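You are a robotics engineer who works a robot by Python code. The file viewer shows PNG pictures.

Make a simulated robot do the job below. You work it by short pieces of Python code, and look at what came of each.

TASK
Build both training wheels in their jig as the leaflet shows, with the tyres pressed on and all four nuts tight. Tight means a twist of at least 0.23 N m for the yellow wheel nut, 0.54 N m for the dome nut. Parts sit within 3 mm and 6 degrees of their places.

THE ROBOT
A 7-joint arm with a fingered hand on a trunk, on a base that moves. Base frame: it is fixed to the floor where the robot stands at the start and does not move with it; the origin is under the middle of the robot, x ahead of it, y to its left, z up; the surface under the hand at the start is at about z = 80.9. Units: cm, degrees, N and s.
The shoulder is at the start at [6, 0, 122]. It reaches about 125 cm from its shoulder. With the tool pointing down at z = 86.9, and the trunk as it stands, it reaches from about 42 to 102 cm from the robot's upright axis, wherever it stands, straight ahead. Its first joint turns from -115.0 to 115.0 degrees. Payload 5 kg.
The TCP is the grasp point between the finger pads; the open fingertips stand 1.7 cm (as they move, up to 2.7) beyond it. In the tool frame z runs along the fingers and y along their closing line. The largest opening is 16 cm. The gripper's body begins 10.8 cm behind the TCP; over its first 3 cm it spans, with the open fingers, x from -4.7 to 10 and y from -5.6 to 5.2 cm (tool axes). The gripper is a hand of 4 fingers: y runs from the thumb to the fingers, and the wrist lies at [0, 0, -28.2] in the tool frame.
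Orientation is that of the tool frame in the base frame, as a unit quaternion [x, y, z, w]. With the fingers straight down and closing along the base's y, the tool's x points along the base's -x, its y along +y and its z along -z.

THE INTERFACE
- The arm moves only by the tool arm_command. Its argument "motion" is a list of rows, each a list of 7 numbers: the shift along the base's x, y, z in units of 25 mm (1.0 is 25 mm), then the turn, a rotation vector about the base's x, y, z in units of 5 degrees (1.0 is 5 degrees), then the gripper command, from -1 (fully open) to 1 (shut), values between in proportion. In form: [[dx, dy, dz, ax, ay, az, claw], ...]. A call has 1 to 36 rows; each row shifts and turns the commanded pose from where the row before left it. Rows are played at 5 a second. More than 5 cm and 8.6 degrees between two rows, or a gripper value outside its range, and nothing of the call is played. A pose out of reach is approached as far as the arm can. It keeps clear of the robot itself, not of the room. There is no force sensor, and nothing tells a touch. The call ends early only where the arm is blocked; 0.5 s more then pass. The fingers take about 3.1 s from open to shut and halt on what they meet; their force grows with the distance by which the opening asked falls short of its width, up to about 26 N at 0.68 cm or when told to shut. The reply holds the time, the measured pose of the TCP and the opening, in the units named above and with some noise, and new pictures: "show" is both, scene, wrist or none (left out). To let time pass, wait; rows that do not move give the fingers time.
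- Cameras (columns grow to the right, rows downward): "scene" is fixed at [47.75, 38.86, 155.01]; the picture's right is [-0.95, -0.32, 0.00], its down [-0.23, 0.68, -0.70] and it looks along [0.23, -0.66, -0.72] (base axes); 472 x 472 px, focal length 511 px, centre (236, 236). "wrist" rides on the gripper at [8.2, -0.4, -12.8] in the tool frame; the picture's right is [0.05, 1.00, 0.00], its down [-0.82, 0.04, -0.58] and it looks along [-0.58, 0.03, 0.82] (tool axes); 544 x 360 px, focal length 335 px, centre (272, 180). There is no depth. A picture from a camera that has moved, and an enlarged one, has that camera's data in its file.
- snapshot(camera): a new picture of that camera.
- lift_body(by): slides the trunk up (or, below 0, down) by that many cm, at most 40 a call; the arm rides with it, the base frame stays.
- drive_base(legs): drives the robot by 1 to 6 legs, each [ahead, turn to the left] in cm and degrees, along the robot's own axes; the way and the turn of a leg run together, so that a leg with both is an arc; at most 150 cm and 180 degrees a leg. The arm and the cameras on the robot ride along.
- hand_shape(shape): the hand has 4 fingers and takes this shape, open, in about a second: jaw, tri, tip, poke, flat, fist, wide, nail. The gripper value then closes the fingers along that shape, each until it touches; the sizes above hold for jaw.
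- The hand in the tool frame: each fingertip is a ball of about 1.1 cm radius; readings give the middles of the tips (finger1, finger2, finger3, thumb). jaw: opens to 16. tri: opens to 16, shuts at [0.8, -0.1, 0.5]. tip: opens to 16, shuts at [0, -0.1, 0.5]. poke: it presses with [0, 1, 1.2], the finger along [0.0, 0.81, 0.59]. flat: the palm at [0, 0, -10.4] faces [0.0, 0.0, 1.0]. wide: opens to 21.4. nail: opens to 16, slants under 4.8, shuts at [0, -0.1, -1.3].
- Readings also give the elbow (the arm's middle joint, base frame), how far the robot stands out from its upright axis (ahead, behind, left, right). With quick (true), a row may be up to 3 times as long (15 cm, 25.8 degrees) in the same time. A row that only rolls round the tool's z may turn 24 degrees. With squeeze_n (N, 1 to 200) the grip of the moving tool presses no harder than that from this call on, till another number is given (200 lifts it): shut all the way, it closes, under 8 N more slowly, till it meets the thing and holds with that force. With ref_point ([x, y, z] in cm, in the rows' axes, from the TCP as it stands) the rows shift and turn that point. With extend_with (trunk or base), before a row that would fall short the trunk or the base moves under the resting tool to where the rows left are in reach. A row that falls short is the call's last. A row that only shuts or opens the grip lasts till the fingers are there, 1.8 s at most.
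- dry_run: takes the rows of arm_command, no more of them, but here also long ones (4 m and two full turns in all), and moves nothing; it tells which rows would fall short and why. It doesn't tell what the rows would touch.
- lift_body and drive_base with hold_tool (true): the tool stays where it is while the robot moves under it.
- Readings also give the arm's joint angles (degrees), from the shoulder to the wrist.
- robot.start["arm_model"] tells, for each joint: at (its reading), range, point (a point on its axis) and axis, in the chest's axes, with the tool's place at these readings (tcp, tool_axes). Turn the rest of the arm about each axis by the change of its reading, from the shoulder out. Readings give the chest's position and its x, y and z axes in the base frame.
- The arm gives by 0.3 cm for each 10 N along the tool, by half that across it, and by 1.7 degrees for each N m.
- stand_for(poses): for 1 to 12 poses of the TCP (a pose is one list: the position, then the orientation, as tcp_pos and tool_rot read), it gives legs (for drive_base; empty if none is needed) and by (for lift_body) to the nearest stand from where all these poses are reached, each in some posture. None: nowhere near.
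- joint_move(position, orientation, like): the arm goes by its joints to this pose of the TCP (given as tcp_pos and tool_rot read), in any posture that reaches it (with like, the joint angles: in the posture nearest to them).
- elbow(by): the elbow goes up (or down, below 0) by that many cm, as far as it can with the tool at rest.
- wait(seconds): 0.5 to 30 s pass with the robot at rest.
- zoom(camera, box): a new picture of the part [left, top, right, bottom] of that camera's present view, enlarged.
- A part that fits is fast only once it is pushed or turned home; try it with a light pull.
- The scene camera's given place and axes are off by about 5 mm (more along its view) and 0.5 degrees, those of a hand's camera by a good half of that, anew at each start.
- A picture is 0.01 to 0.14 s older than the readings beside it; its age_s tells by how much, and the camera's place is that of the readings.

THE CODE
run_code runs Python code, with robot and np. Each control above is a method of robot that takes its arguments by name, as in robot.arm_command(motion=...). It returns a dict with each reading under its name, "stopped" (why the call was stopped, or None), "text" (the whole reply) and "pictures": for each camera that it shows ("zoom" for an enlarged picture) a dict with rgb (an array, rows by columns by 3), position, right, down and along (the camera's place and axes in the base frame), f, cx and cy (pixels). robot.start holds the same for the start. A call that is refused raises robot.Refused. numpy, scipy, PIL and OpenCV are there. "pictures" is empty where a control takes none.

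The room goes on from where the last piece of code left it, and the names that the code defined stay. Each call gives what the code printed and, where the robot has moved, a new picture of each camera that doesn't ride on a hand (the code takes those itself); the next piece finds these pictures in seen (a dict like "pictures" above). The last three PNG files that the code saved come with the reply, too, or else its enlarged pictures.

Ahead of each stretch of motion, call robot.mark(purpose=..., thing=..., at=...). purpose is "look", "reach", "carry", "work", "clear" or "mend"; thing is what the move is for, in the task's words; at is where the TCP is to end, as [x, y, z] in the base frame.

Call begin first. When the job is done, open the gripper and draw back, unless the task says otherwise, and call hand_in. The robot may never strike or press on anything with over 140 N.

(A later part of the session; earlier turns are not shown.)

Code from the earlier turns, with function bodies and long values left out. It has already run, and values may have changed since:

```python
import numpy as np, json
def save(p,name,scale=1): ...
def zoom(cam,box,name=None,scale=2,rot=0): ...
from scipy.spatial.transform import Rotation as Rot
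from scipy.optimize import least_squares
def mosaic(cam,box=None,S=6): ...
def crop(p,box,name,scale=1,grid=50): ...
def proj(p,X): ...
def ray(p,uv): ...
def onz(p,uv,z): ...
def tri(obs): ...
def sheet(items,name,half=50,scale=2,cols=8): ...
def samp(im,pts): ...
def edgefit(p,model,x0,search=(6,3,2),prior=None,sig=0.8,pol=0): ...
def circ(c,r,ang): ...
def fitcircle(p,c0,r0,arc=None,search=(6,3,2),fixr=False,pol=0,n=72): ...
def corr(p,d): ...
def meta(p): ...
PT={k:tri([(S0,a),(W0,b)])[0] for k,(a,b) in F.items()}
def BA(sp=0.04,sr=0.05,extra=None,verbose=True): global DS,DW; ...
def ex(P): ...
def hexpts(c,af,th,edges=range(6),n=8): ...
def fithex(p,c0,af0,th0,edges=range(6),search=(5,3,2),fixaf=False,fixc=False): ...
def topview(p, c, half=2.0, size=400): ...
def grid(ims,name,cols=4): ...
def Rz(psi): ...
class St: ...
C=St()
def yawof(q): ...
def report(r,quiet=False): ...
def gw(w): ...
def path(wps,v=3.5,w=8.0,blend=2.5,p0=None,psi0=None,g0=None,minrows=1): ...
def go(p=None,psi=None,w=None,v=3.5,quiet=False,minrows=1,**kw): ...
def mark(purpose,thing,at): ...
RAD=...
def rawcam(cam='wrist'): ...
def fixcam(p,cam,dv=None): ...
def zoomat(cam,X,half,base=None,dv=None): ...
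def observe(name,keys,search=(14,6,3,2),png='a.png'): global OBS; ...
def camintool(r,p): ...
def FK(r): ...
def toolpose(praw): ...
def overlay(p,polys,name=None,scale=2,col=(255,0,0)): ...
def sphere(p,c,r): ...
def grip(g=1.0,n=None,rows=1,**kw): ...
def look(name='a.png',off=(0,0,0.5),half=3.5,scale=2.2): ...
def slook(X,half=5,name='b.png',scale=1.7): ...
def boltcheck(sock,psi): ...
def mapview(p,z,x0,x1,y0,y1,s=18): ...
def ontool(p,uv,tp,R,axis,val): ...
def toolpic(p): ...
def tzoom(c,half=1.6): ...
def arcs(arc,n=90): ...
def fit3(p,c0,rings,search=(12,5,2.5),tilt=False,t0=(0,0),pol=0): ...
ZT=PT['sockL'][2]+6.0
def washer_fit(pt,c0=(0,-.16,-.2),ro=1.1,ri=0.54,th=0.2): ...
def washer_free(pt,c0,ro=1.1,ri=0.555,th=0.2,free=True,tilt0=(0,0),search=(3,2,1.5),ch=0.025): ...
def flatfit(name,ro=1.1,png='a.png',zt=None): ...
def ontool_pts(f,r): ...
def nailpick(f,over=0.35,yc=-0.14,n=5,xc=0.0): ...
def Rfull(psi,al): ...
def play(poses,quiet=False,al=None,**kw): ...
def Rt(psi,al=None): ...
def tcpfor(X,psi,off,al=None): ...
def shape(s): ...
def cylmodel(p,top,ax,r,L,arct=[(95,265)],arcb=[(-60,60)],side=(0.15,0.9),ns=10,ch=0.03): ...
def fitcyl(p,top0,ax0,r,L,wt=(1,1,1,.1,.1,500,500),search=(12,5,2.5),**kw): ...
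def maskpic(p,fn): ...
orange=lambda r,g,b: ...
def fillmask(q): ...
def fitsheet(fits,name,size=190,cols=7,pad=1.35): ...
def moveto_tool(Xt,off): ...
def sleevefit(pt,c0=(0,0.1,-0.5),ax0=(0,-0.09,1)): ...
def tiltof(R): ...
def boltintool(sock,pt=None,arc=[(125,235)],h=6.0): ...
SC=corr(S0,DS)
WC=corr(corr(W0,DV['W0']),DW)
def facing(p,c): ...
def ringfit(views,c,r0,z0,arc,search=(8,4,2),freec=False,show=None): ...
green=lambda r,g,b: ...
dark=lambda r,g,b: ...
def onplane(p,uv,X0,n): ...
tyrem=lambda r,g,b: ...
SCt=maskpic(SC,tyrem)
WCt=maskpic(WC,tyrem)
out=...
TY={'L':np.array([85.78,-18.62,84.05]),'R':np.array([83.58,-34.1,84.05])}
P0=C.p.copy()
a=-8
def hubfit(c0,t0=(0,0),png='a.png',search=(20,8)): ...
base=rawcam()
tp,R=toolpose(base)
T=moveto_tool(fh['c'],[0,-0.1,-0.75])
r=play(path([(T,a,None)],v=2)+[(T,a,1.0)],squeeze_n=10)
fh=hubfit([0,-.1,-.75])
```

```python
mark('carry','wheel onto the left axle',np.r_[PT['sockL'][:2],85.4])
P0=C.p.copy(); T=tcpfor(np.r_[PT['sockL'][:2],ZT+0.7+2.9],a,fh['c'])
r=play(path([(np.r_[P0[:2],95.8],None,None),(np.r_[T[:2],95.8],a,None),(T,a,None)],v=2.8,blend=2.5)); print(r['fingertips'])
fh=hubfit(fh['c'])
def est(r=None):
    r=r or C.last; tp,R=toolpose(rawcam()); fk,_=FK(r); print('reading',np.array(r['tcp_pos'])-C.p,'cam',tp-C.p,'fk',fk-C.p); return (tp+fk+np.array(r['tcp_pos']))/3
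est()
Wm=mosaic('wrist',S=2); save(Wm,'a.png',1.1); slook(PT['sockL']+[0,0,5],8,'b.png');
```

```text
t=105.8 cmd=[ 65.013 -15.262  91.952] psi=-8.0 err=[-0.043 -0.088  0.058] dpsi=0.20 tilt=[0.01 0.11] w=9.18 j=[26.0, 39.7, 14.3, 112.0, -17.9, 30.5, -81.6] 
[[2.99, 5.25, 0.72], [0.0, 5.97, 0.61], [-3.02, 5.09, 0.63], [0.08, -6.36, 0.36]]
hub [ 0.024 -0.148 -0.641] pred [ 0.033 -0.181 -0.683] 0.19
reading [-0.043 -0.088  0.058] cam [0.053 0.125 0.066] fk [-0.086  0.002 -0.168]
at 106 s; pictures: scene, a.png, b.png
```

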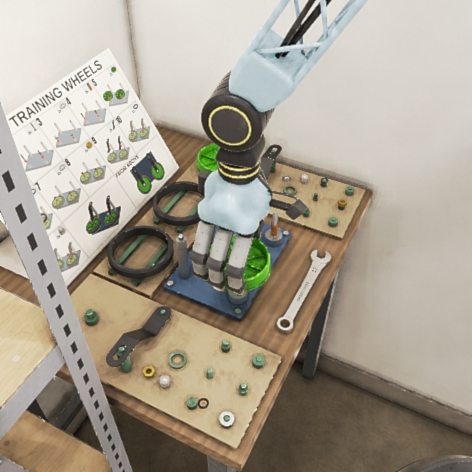

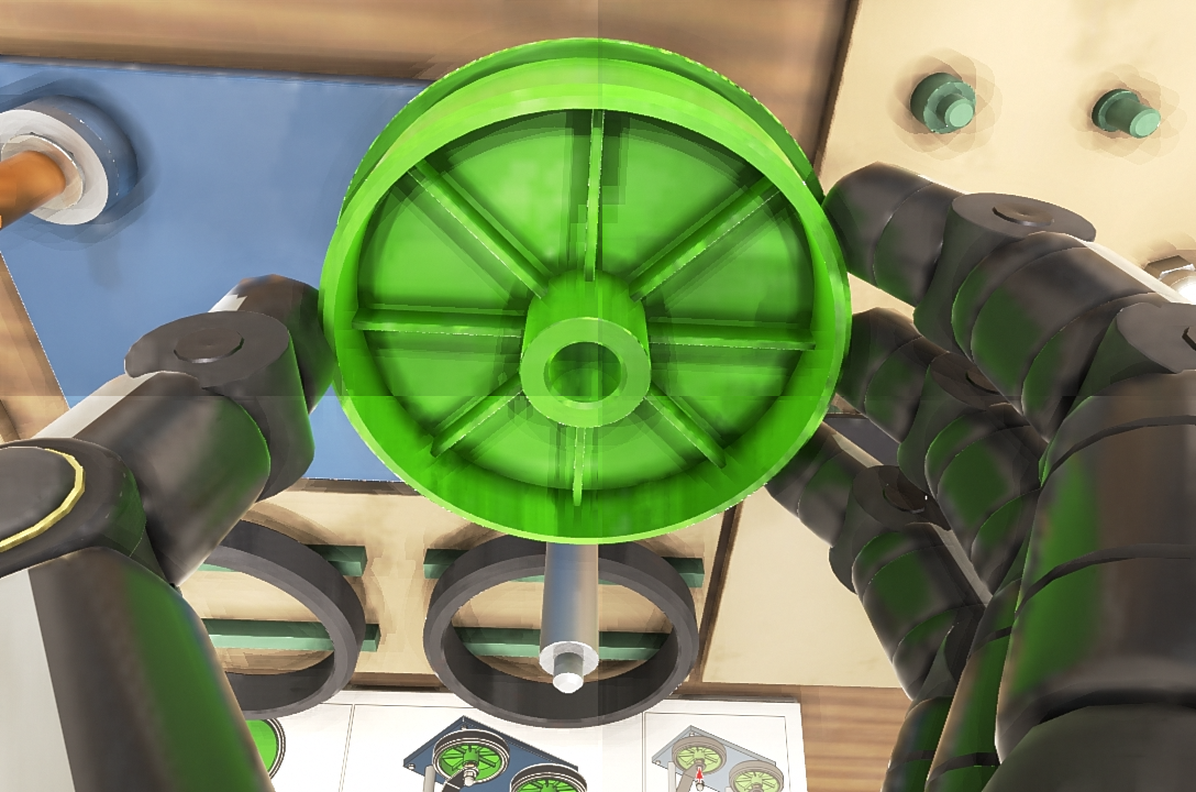

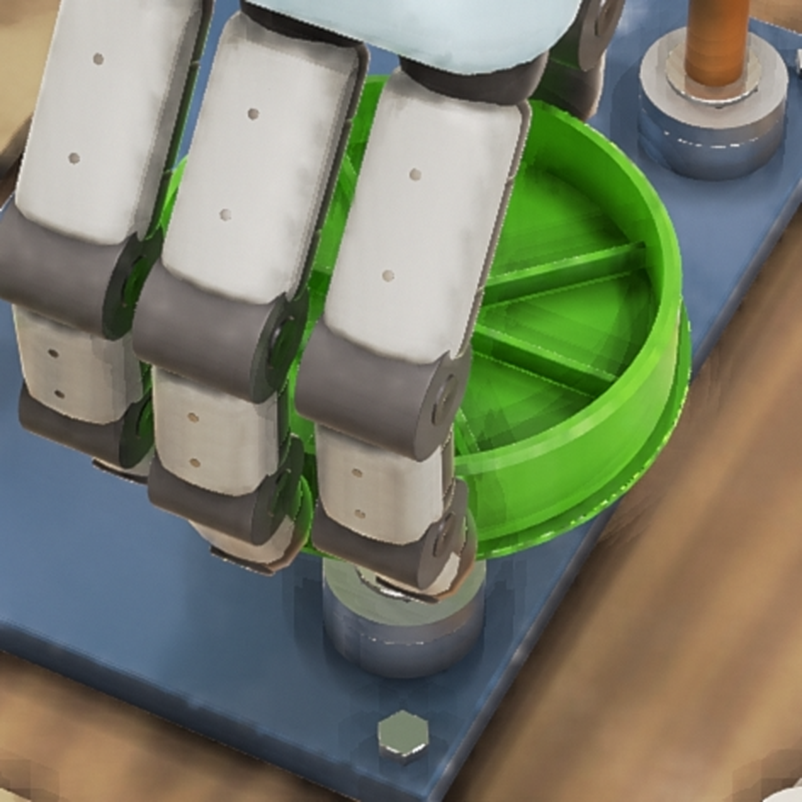

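```python
RAD['sockR']=RAD['sockL']=1.704
def relocalize(keys,arcsd={},png='c.png',search=(16,6,3,2)):
    base=rawcam(); tp,R=toolpose(base); obs=[]; fits=[]
    for k in keys:
        p=zoomat('wrist',PT[k],RAD[k]*1.7,base)
        f=fitcircle(p,PT[k],RAD[k],search=search[:2],fixr=True,arc=arcsd.get(k)); f=fitcircle(p,f['c'],RAD[k],search=search[2:],fixr=k in arcsd,arc=arcsd.get(k))
        obs.append((toolpic(p),f['uv'],PT[k])); fits.append((k,f))
    def T(x): return tp+x[:3],Rot.from_rotvec(np.radians(x[3:])).as_matrix()@R
    def res(x):
        t,Rm=T(x); return np.r_[np.concatenate([(proj(p,Rm.T@(X-t))[0]-uv)/p['f']*2008/2.0 for p,uv,X in obs]),x[:3]/0.1,x[3:]/0.06]
    o=least_squares(res,np.zeros(6)); t,Rm=T(o.x); print('reloc',o.x,'res',o.fun[:-6].round(1),'true-cmd',t-C.p)
    if png: fitsheet(fits,png,220)
    return t,Rm
t,Rm=relocalize(['pgL1','postL','sockR'],{'sockR':[(20,200)]})
print('bolt top in tool',Rm.T@(PT['sockL']+[0,0,6]-t),'down',Rm.T@[0,0,-1])
def wheelfit(c):
    # tilt of the held wheel from hub and rim
    p=toolpic(fixcam(rawcam(),'wrist')); m=maskpic(p,green)
    x,e,fl=None,None,None
    def model(x):
        Rm=Rot.from_rotvec(np.radians([x[0],x[1],0])).as_matrix(); rings=[(x[2],0.36,[(135,225)]),(x[3],2.9,[(-45,45)]),(x[4],0.55,[(95,112),(-110,-100)])]
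        return np.vstack([circ([0,0,dz],r,arcs(arc)) for r,dz,arc in rings])@Rm.T+c,np.vstack([circ([0,0,dz],r,arcs(arc)+.01) for r,dz,arc in rings])@Rm.T+c
    x0=np.array([0,0,5.172,5.58,5.27]); x,rms,e=edgefit(m,model,x0,(5,2,1.5),prior=lambda x:(x-x0)*[.02,.02,40,40,3]); print('wheel tilt',x,rms); return x
wheelfit(fh['c']);
```

```text
reloc [-0.025 -0.17  -0.065  0.011  0.002 -0.05 ] res [ 0.   0.5 -0.4 -0.2 -0.  -0.4] true-cmd [ 0.029 -0.046  0.001]
bolt top in tool [ 0.071 -0.142  2.917] down [ 0.001 -0.001  1.   ]
wheel tilt [-0.184  0.38   5.161  5.561  5.285] 0.2502891823466184
at 106 s; pictures: c.png
```

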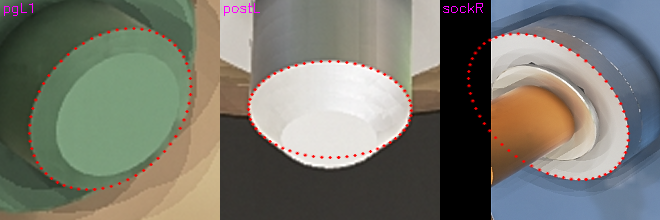

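```python
T=C.p+Rt(a)@np.array([0.04,0.0,0])
r=play([(T+[0,0,-z],a,1) for z in (.4,.9,1.6,2.4,3.0,3.3,3.55,3.8,4.1)]); print(r['fingertips'])
fh=hubfit(fh['c']); est(); save(fh['p'],'a.png',1.8)
```

```text
t=107.8 cmd=[ 64.974 -15.256  87.852] psi=-8.0 err=[-0.104  0.026  0.078] dpsi=0.20 tilt=[0.01 0.11] w=9.18 j=[24.6, 43.5, 12.6, 111.6, -19.3, 26.9, -80.3] 
[[2.99, 5.25, 0.72], [0.0, 5.97, 0.61], [-3.02, 5.09, 0.63], [0.08, -6.36, 0.36]]
hub [ 0.022 -0.151 -0.638] pred [ 0.024 -0.148 -0.641] 0.19
reading [-0.104  0.026  0.078] cam [ 0.006 -0.077  0.11 ] fk [ 0.026  0.028 -0.102]
at 108 s; pictures: scene, a.png
```

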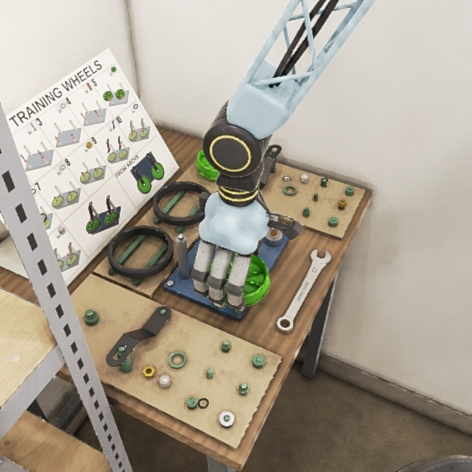

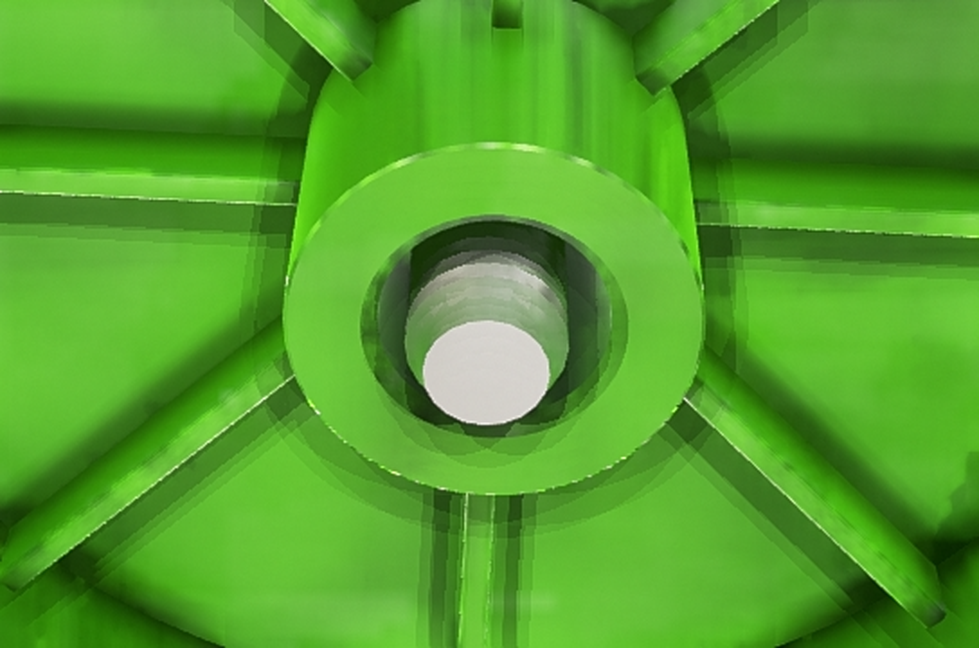

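```python
T=np.r_[C.p[:2],85.42]
r=go(T,v=1.0); est()
mark('clear','wheel on the left axle',T+[0,0,10])
r=grip(gw(12.6))
fh=hubfit([0.02,-.15,-.7]); save(fh['p'],'b.png',1.5)
mark('reach','right wheel',np.r_[PT['whR'][:2],84.3])
P0=C.p.copy(); T=tcpfor(np.r_[PT['whR'][:2],84.3],a,[0,-0.1,0])
r=play(path([(np.r_[P0[:2],95.5],None,None),(np.r_[T[:2],95.5],a,None),(T+[0,0,4],a,None)],v=3.5,blend=2.5)); print(r['fingertips'])
base=rawcam(); tp,R=toolpose(base); fh=hubfit(R.T@(PT['whR']-tp))
save(mosaic('wrist',S=2),'a.png',1.1)
```

```text
t=109.0 cmd=[ 64.974 -15.256  85.42 ] psi=-8.0 err=[ 0.046 -0.054  0.17 ] dpsi=0.20 tilt=[0. 0.] w=9.18 j=[23.9, 45.8, 11.6, 111.2, -20.0, 24.9, -79.6] 
reading [ 0.046 -0.054  0.17 ] cam [-0.018  0.052  0.097] fk [-0.02  -0.053 -0.021]
t=110.6 cmd=[ 64.974 -15.256  85.42 ] psi=-8.0 err=[-0.024  0.006  0.03 ] dpsi=0.20 tilt=[0.01 0.11] w=12.68 j=[23.8, 45.9, 11.6, 111.2, -20.0, 24.9, -79.6] 
  tips [[2.94, 7.43, 0.74], [0.02, 7.42, 0.78], [-3.08, 7.27, 0.69], [0.02, -7.59, 0.45]]
hub [ 0.018 -0.232 -0.66 ] pred [0.02, -0.15, -0.7] 0.21
t=114.4 cmd=[ 80.736 -49.955  88.3  ] psi=-8.0 err=[-0.016 -0.205  0.03 ] dpsi=0.20 tilt=[0.01 0.11] w=12.7 j=[40.3, 69.4, 15.4, 51.9, -16.5, 60.6, -108.6] 
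[[2.94, 7.43, 0.74], [0.02, 7.42, 0.78], [-3.08, 7.27, 0.69], [0.02, -7.59, 0.45]]
hub [ 0.027 -0.035  3.332] pred [ 0.006 -0.133  3.437] 0.09
at 114 s; pictures: scene, b.png, a.png
```

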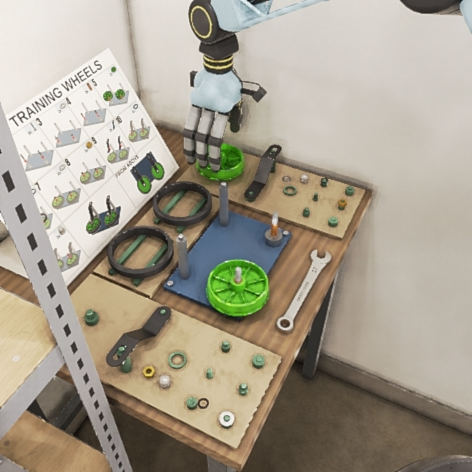

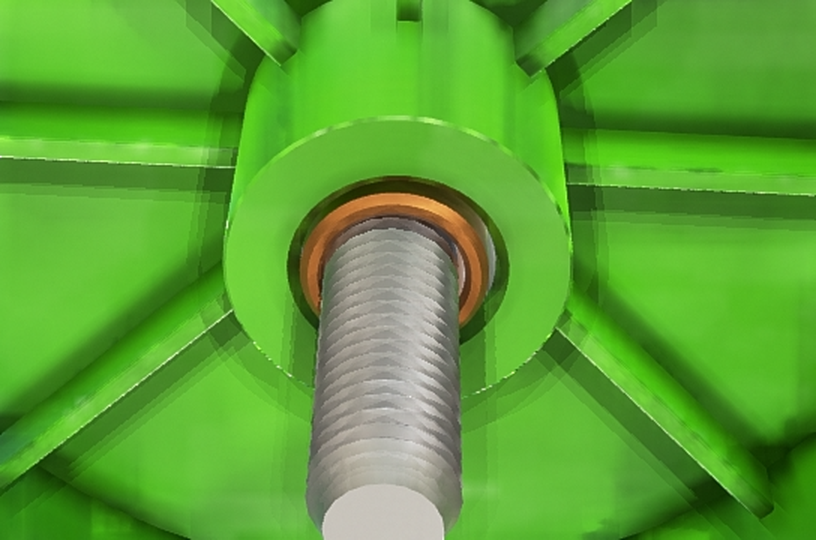

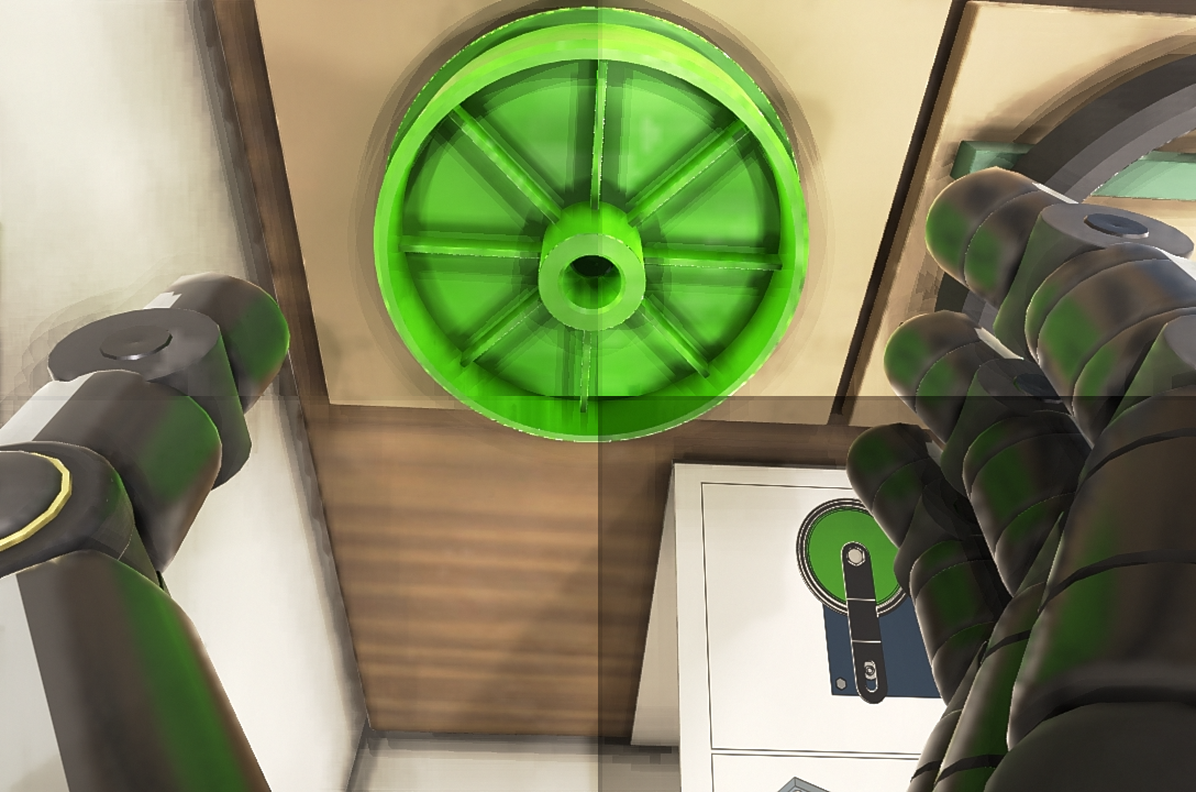

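```python
T=moveto_tool(fh['c'],[0,-0.15,-0.75]); print(T)
r=play(path([(T,a,None)],v=2)+[(T,a,1.0)],squeeze_n=10); print(r['fingertips'])
fh=hubfit([0,-.15,-.7]); assert 8.5<r['width']<10.5
mark('carry','wheel onto the right axle',np.r_[PT['sockR'][:2],85.4])
P0=C.p.copy(); T=tcpfor(np.r_[PT['sockR'][:2],ZT+0.7+2.9],a,fh['c']+[0,0.03,0.04])
r=play(path([(np.r_[P0[:2],95.8],None,None),(np.r_[T[:2],95.8],a,None),(T,a,None)],v=2.8,blend=2.5)); print(r['fingertips'])
fh=hubfit(fh['c']); est(); wheelfit(fh['c'])
save(mosaic('wrist',S=2),'a.png',1.1)
t,Rm=relocalize(['pgR1','postR'])
print('bolt top in tool',Rm.T@(PT['sockR']+[0,0,6]-t),'down',Rm.T@[0,0,-1])
```

```text
[ 80.726 -49.837  84.218]
t=117.2 cmd=[ 80.726 -49.837  84.218] psi=-8.0 err=[-0.036 -0.073  0.012] dpsi=0.20 tilt=[0.01 0.11] w=9.73 j=[40.0, 72.2, 15.0, 51.3, -16.8, 58.3, -108.4] 
[[3.04, 5.36, 0.55], [-0.04, 6.0, 0.63], [-3.0, 5.73, 0.65], [0.1, -6.79, 0.4]]
hub [ 0.009 -0.297 -0.732] pred [0, -0.15, -0.7] 0.14
t=120.9 cmd=[ 62.728 -31.035  91.943] psi=-8.0 err=[-0.008 -0.095  0.087] dpsi=0.20 tilt=[0. 0.] w=0.22 j=[39.8, 42.1, 14.5, 106.1, -17.3, 34.0, -96.6] 
[[2.96, 0.82, 0.71], [-0.01, 1.15, 0.62], [-3.0, 0.78, 0.69], [-0.01, -1.78, 0.47]]
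hub [-0.022 -0.586 -0.71 ] pred [ 0.009 -0.297 -0.732] 0.62
reading [-0.008 -0.095  0.087] cam [0.145 0.147 0.161] fk [0.044 0.041 0.101]
wheel tilt [0.    0.    5.172 5.58  5.27 ] 0.0
reloc [-0.091 -0.079 -0.05  -0.005  0.008 -0.002] res [-0.1 -0.  -0.  -0.2] true-cmd [0.053 0.068 0.111]
bolt top in tool [ 0.051 -0.344  3.02 ] down [-0.001 -0.001  1.   ]
at 121 s; pictures: scene, a.png, c.png
```

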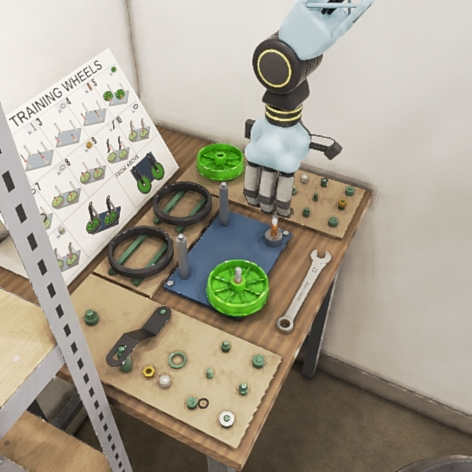

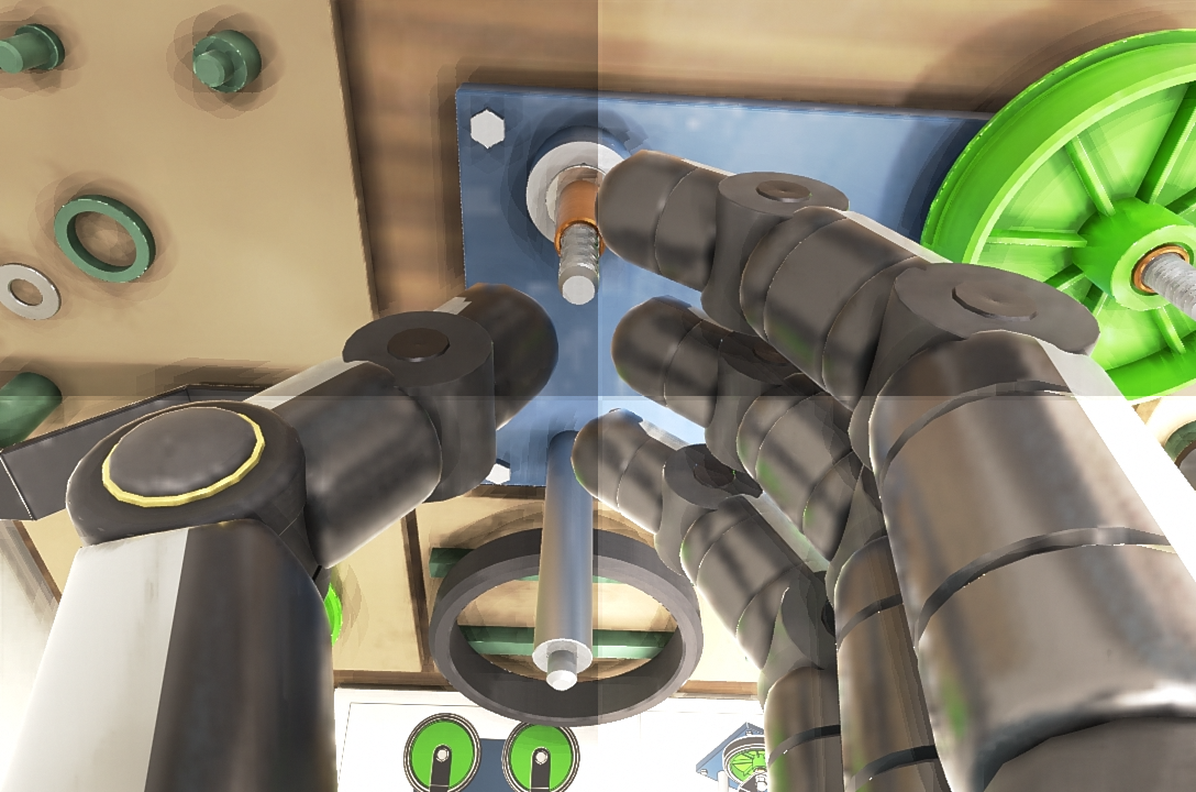

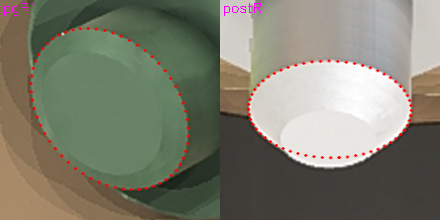

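```python
ps=slook(PT['whR'],7,'b.png'); f=fitcircle(ps,PT['whR'],1.3); print(f['c']-PT['whR'],f['r'],f['rms'])
mark('mend','right wheel',np.r_[PT['whR'][:2],84.3])
P0=C.p.copy(); T=np.array([80.726,-49.86,84.2])
r=play(path([(np.r_[P0[:2],95.5],None,gw(6)),(np.r_[T[:2],95.5],a,gw(12.4)),(T+[0,0,4],a,None)],v=2.6,blend=2.5)); print(r['fingertips'])
base=rawcam(); tp,R=toolpose(base); fh=hubfit(R.T@(PT['whR']-tp)); save(mosaic('wrist',S=2),'a.png',1.0)
```

```text
[0.022 0.001 0.   ] 1.3158382156670563 0.22507569999979837
t=124.6 cmd=[ 80.726 -49.86   88.2  ] psi=-8.0 err=[-0.106 -0.07   0.09 ] dpsi=0.20 tilt=[0.01 0.11] w=9.78 j=[40.3, 69.1, 15.5, 52.4, -16.7, 60.4, -108.4] 
[[3.04, 6.0, 0.61], [0.03, 5.92, 0.7], [-3.01, 5.95, 0.66], [0.02, -6.04, 0.48]]
hub [-0.04  -0.207  3.342] pred [ 0.045 -0.23   3.369] 0.08
at 125 s; pictures: scene, b.png, a.png
```

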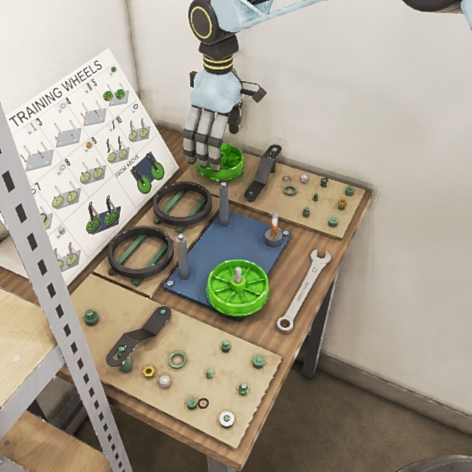

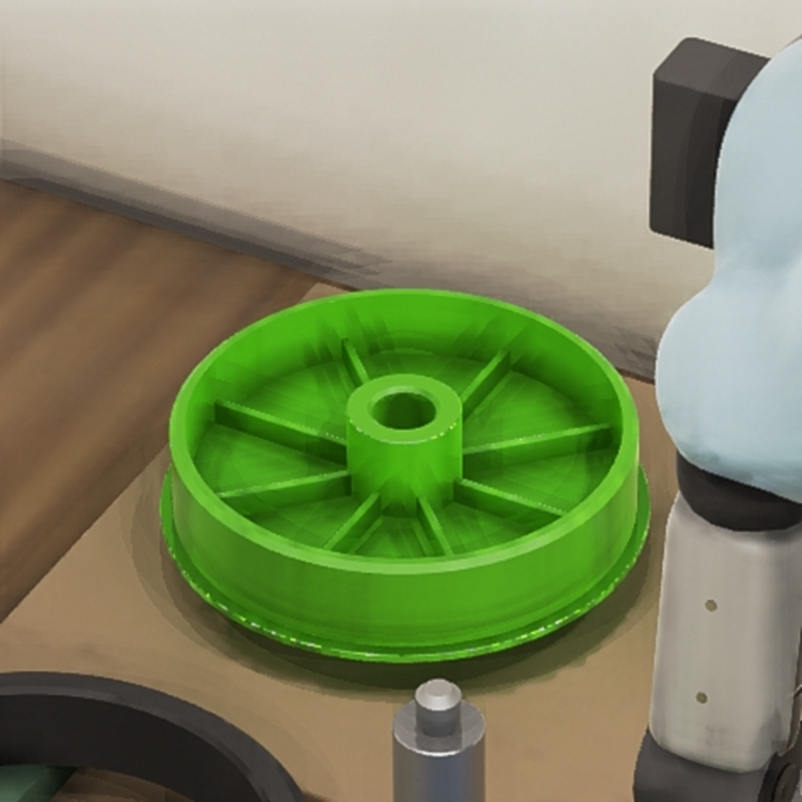

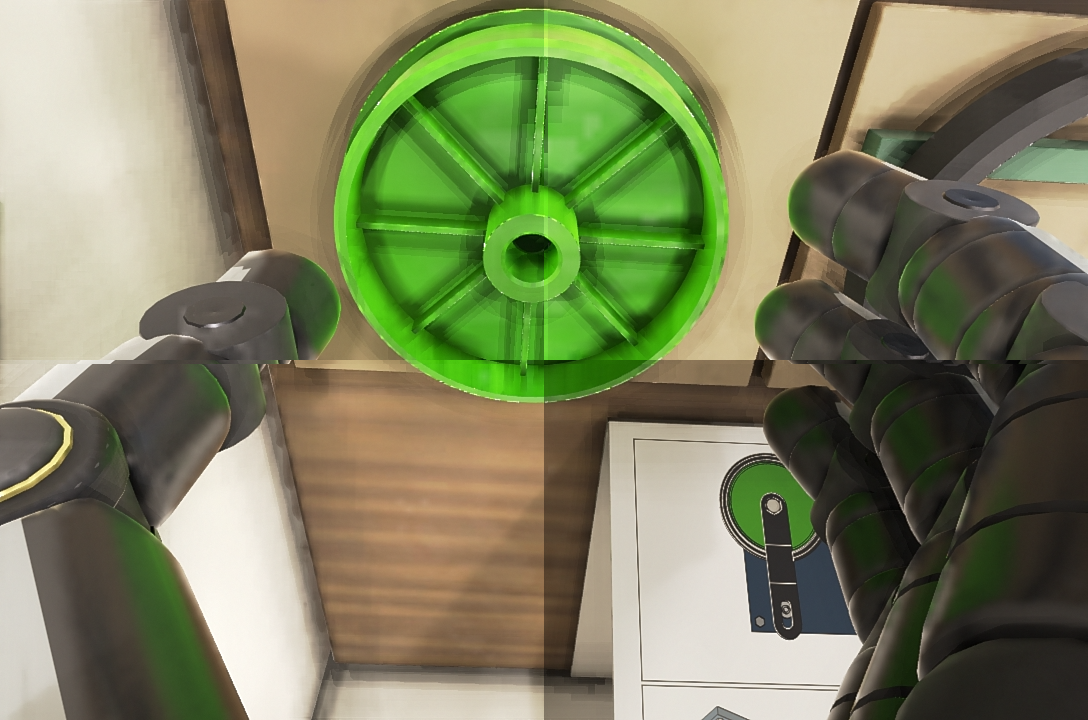

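```python
def settle(s=0.8):
    r=robot.wait(seconds=s); report(r); print('  tips',r['fingertips']); return r
T=moveto_tool(fh['c'],[0,-0.15,-0.75]); print(T)
r=play(path([(T,a,None)],v=2)+[(T,a,1.0)],squeeze_n=12); print(r['fingertips'])
r=settle(1.0)
fh=hubfit([0,-.15,-.7]); save(mosaic('wrist',S=2),'a.png',1.0)
```

```text
[ 80.757 -49.922  84.108]
t=127.9 cmd=[ 80.757 -49.922  84.108] psi=-8.0 err=[ 0.013 -0.068  0.112] dpsi=0.20 tilt=[0.01 0.11] w=9.39 j=[40.0, 72.4, 15.2, 51.1, -17.0, 58.4, -108.4] 
[[3.07, 5.3, 0.6], [0.02, 5.92, 0.5], [-2.93, 5.11, 0.68], [-0.12, -6.89, 0.42]]
t=128.9 cmd=[ 80.757 -49.922  84.108] psi=-8.0 err=[ 0.003 -0.118  0.092] dpsi=0.20 tilt=[0.01 0.11] w=9.09 j=[40.0, 72.4, 15.2, 51.0, -17.0, 58.4, -108.5] 
  tips [[3.07, 5.3, 0.6], [-0.01, 5.89, 0.57], [-2.93, 5.11, 0.68], [0.06, -6.38, 0.43]]
hub [ 0.011 -0.193 -0.863] pred [0, -0.15, -0.7] 0.18
at 129 s; pictures: scene, a.png
```

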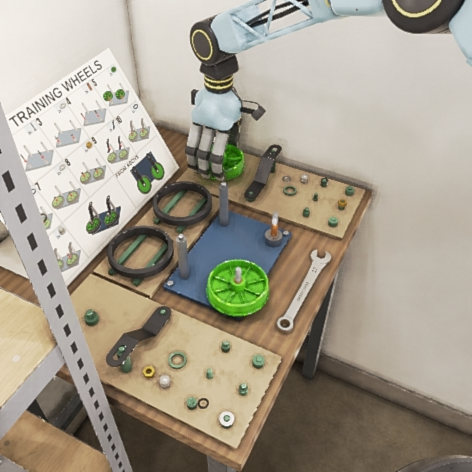

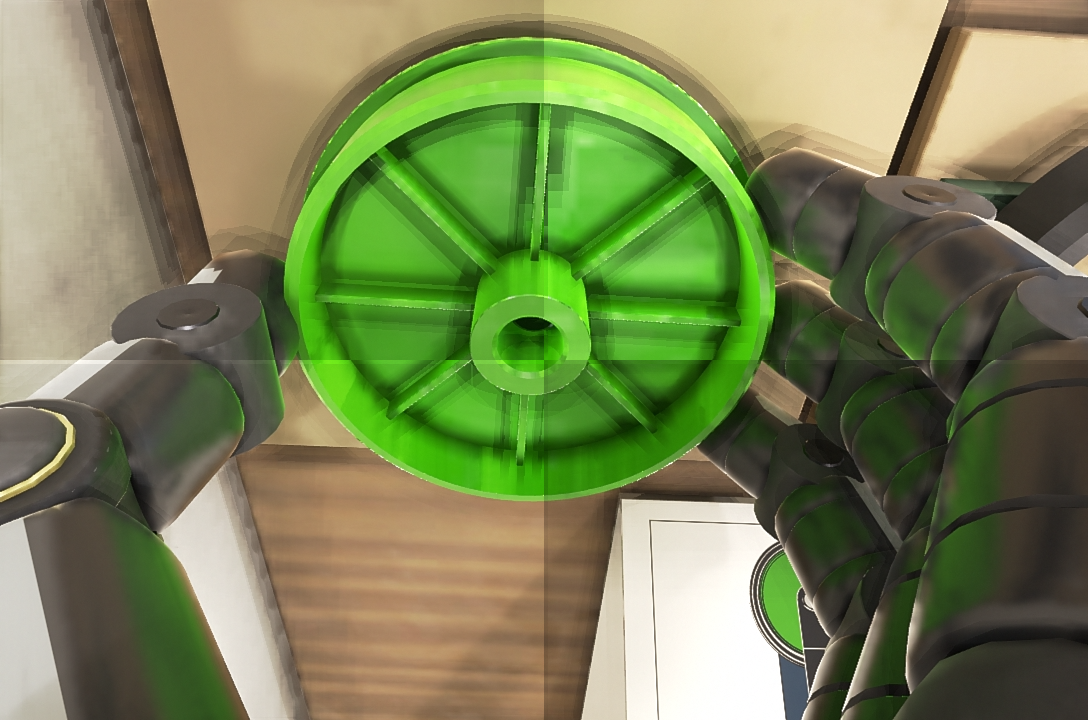

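```python
mark('carry','wheel onto the right axle',np.r_[PT['sockR'][:2],85.3])
P0=C.p.copy(); T=tcpfor(np.r_[PT['sockR'][:2],ZT+0.7+2.9],a,fh['c'])
r=play(path([(np.r_[P0[:2],95.6],None,None),(np.r_[T[:2],95.6],a,None),(T,a,None)],v=2.8,blend=2.5)); print(r['fingertips'])
fh=hubfit(fh['c']); est(); wheelfit(fh['c'])
save(mosaic('wrist',S=2),'a.png',1.0)
t,Rm=relocalize(['pgR1','postR'])
print('bolt top in tool',Rm.T@(PT['sockR']+[0,0,6]-t),'down',Rm.T@[0,0,-1])
```

```text
t=132.5 cmd=[ 62.721 -31.109  91.772] psi=-8.0 err=[-0.001 -0.011  0.008] dpsi=0.20 tilt=[0.01 0.11] w=9.09 j=[39.9, 42.3, 14.5, 106.0, -17.5, 33.9, -96.6] 
[[3.07, 5.3, 0.6], [-0.01, 5.89, 0.57], [-2.93, 5.11, 0.68], [0.06, -6.38, 0.43]]
hub [-0.012 -0.199 -0.848] pred [ 0.011 -0.193 -0.863] 0.23
reading [-0.001 -0.011  0.008] cam [-0.03  -0.001  0.229] fk [ 0.056 -0.044  0.1  ]
wheel tilt [0.352 0.534 5.167 5.552 5.286] 0.24902958478799425
reloc [ 0.095 -0.041 -0.116 -0.016  0.007  0.028] res [-0.3  0.6  0.3 -0.6] true-cmd [ 0.065 -0.042  0.113]
bolt top in tool [ 0.079 -0.167  2.851] down [-0.001 -0.002  1.   ]
at 132 s; pictures: scene, a.png, c.png
```

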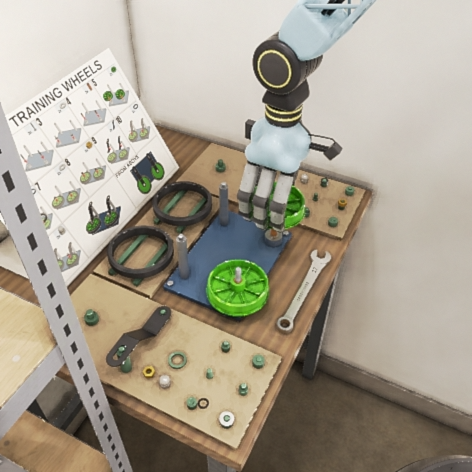

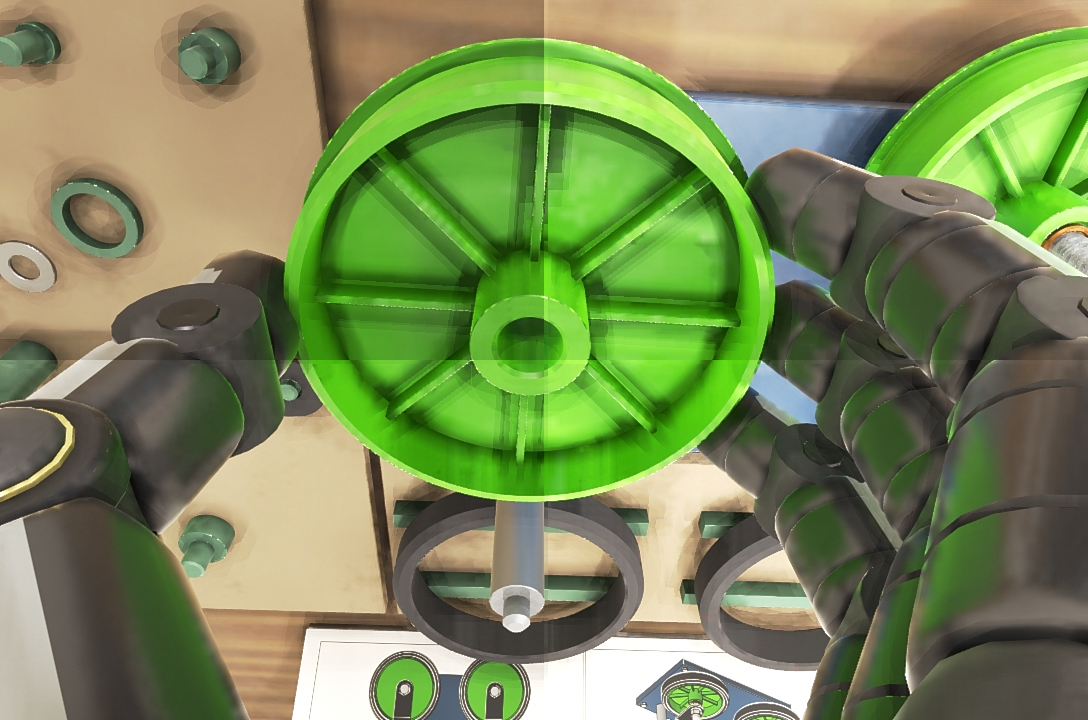

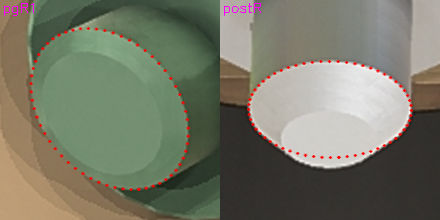

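```python
T=C.p+Rt(a)@np.array([0.06,0.03,0])
r=play([(T+[0,0,-z],a,1) for z in (.4,1.0,1.7,2.5,3.1,3.4,3.65,3.9,4.25)]); print(r['fingertips'])
fh=hubfit(fh['c']); est(); save(fh['p'],'a.png',1.5)
```

```text
t=134.5 cmd=[ 62.665 -31.071  87.522] psi=-8.0 err=[-0.045 -0.019  0.038] dpsi=0.20 tilt=[0.01 0.11] w=9.09 j=[38.9, 46.1, 13.1, 105.6, -18.8, 30.4, -95.6] 
[[3.02, 5.11, 0.58], [-0.01, 5.89, 0.57], [-2.93, 5.11, 0.68], [0.06, -6.38, 0.43]]
hub [-0.005 -0.198 -0.857] pred [-0.012 -0.199 -0.848] 0.19
reading [-0.045 -0.019  0.038] cam [ 0.178 -0.081  0.096] fk [ 0.086 -0.157  0.09 ]
at 135 s; pictures: scene, a.png
```

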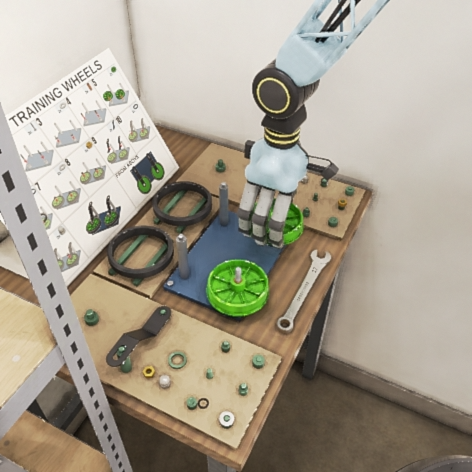

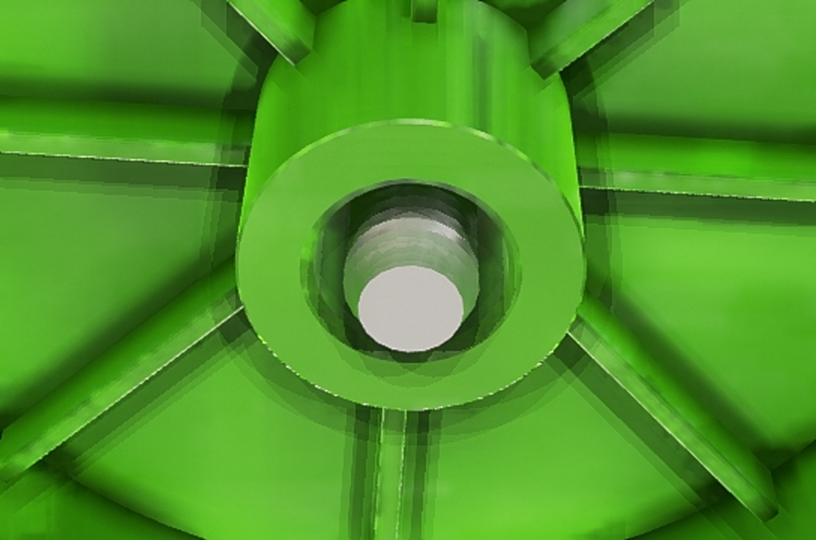

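```python
T=np.r_[C.p[:2],85.15]
r=go(T,v=1.0); est()
mark('clear','wheel on the right axle',T+[0,0,10])
r=grip(gw(12.8))
fh=hubfit([0.02,-.2,-.85]); save(fh['p'],'b.png',1.3)
mark('reach','right tyre',np.r_[TY['R'][:2],83.9])
P0=C.p.copy(); T=tcpfor(np.r_[TY['R'][:2],83.9],a,[0,-0.1,0])
r=play(path([(np.r_[P0[:2],95.5],None,None),(np.r_[T[:2],95.5],a,gw(13.4)),(T+[0,0,4],a,None)],v=3.2,blend=2.2)); print(r['fingertips'])
def wholepic(S=2):
    if S==1: return toolpic(rawcam())
    return toolpic(mosaic('wrist',S=S))
def tyrefit(p,c0,t0=(0,0),rings=None,search=(10,5,2.5),free=False):
    rings=rings or [(5.34,0,[(-70,70)]),(5.34,2.0,[(125,235)]),(6.25,0.25,[(150,210)])]
    f=fit3(p,c0,rings,search=search,tilt=True,t0=t0); f['mag']=1; print('tyre',f['c'],f['tilt'],round(f['rms'],2)); return f
pw=wholepic(); base=rawcam(); tp,R=toolpose(base); c0=R.T@(TY['R']-tp); print(c0)
ft=tyrefit(pw,c0); fitsheet([('t',ft)],'a.png',900,pad=1.4)
```

```text
t=135.6 cmd=[ 62.665 -31.071  85.15 ] psi=-8.0 err=[ 0.015 -0.049  0.22 ] dpsi=0.20 tilt=[0.01 0.11] w=9.08 j=[38.3, 48.3, 12.4, 105.2, -19.4, 28.6, -95.0] 
reading [ 0.015 -0.049  0.22 ] cam [0.132 0.083 0.176] fk [ 0.099 -0.014  0.122]
t=137.3 cmd=[ 62.665 -31.071  85.15 ] psi=-8.0 err=[ 0.085 -0.079  0.07 ] dpsi=0.20 tilt=[0.01 0.11] w=12.86 j=[38.2, 48.3, 12.3, 105.2, -19.4, 28.6, -95.0] 
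  tips [[3.07, 7.53, 0.66], [0.0, 7.46, 0.67], [-2.94, 7.42, 0.74], [0.0, -7.66, 0.47]]
hub [ 0.001 -0.238 -0.93 ] pred [0.02, -0.2, -0.85] 0.22
t=140.6 cmd=[ 83.594 -34.001  87.9  ] psi=-8.0 err=[-0.004 -0.089  0.07 ] dpsi=0.20 tilt=[0.01 0.11] w=13.44 j=[31.9, 62.9, 15.5, 66.8, -17.3, 52.6, -96.1] 
[[2.91, 7.66, 0.67], [-0.02, 7.8, 0.64], [-3.05, 7.8, 0.75], [-0.01, -8.0, 0.39]]
[ 0.084 -0.231  3.869]
tyre [ 0.088 -0.027  3.847] [ 0.096 -0.389] 0.28
at 141 s; pictures: scene, b.png, a.png
```

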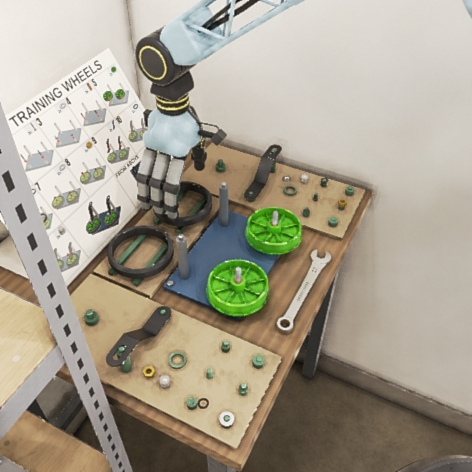

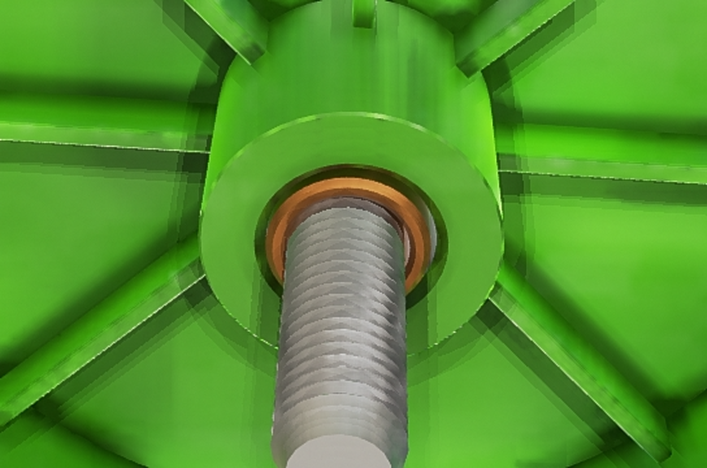

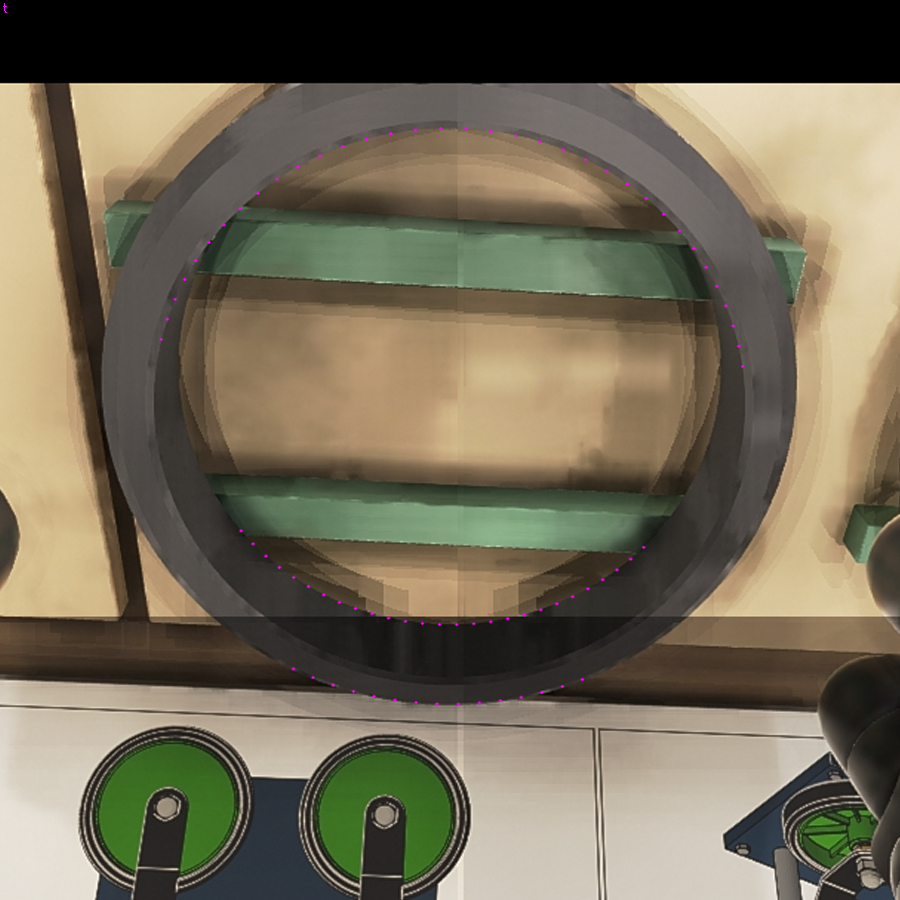

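```python
T=moveto_tool(ft['c'],[0,-0.08,-0.22]); print(T)
r=play(path([(T,a,None)],v=2)+[(T,a,1.0)],squeeze_n=20); print(r['fingertips'])
r=settle(1.0)
pw=wholepic(); ft=tyrefit(pw,[0,-.1,-.2]); fitsheet([('t',ft)],'a.png',900,pad=1.6)
```

```text
[ 83.514 -33.936  83.833]
t=142.7 cmd=[ 83.514 -33.936  83.833] psi=-8.0 err=[ 0.026 -0.024  0.167] dpsi=0.20 tilt=[0.01 0.11] w=12.16 j=[31.5, 65.9, 15.0, 66.0, -17.8, 50.3, -95.9] 
[[3.03, 6.74, 0.77], [0.02, 7.38, 0.66], [-3.03, 6.74, 0.74], [0.0, -7.69, 0.41]]
t=143.7 cmd=[ 83.514 -33.936  83.833] psi=-8.0 err=[ 0.026 -0.024  0.137] dpsi=0.20 tilt=[0.01 0.11] w=11.33 j=[31.5, 65.9, 15.0, 66.0, -17.8, 50.3, -95.9] 
  tips [[3.03, 6.38, 0.58], [0.03, 7.14, 0.7], [-3.0, 6.24, 0.58], [0.04, -7.31, 0.39]]
tyre [ 0.068 -0.109 -0.087] [ 0.208 -0.285] 0.22
at 144 s; pictures: scene, a.png
```

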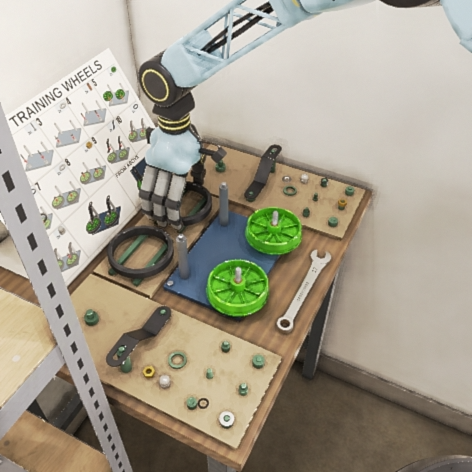

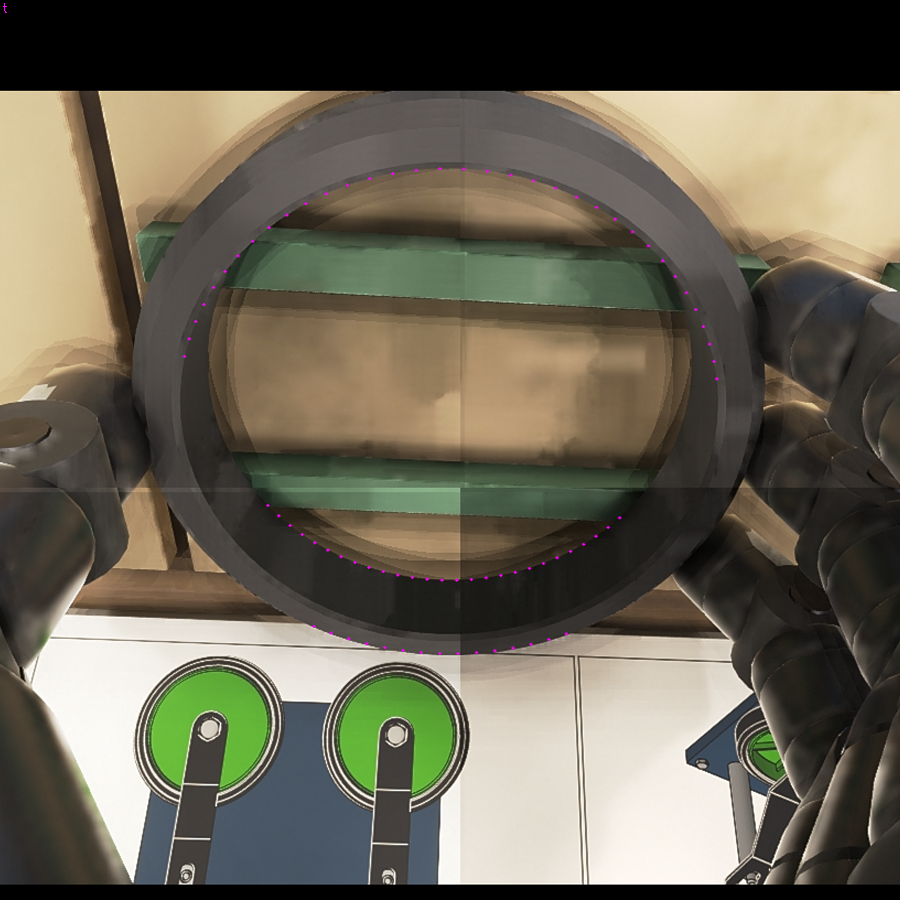

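```python
mark('carry','tyre onto the right wheel',np.r_[PT['sockR'][:2],85.4])
P0=C.p.copy(); T=tcpfor(np.r_[PT['sockR'][:2],85.8+0.7+2.0],a,ft['c'])
r=play(path([(np.r_[P0[:2],95.3],None,None),(np.r_[T[:2],95.3],a,None),(T,a,None)],v=2.8,blend=2.0)); print(r['fingertips'])
base=rawcam(); tp,R=toolpose(base); print('down',R.T@[0,0,-1])
pw=wholepic(); ft=tyrefit(pw,ft['c'],rings=[(5.34,0,[(-70,70)]),(6.25,0.25,[(140,220)])]); fitsheet([('t',ft)],'a.png',900,pad=1.6)
def hubfit(c0,t0=(0,0),search=(20,8),arc=[(-140,140)]):
    pt=tzoom(c0,2.0); f=fitcircle(pt,c0,1.3,search=search,fixr=True,arc=arc); f=fit3(pt,f['c'],[(1.302,0,arc)],search=(4,3,2),t0=t0)
    print('hub',f['c'],'pred',c0,round(f['rms'],2)); f['mag']=1
    return f
fh=hubfit(R.T@(PT['sockR']+[0,0,3.1]-tp))
slook(PT['sockR']+[0,0,3],9,'b.png');
```

```text
t=147.2 cmd=[ 62.765 -31.2    88.413] psi=-8.0 err=[ 0.055 -0.1    0.167] dpsi=0.20 tilt=[0.01 0.11] w=11.13 j=[38.9, 45.3, 13.0, 105.5, -17.9, 31.3, -96.4] 
[[3.03, 6.38, 0.58], [0.02, 6.98, 0.68], [-2.93, 6.2, 0.57], [0.04, -7.31, 0.39]]
down [-0.002  0.001  1.   ]
tyre [ 0.057 -0.106 -0.089] [ 0.075 -0.724] 0.12
hub [0.113 0.02  2.394] pred [0.082 0.038 2.524] 0.18
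at 147 s; pictures: scene, a.png, b.png
```

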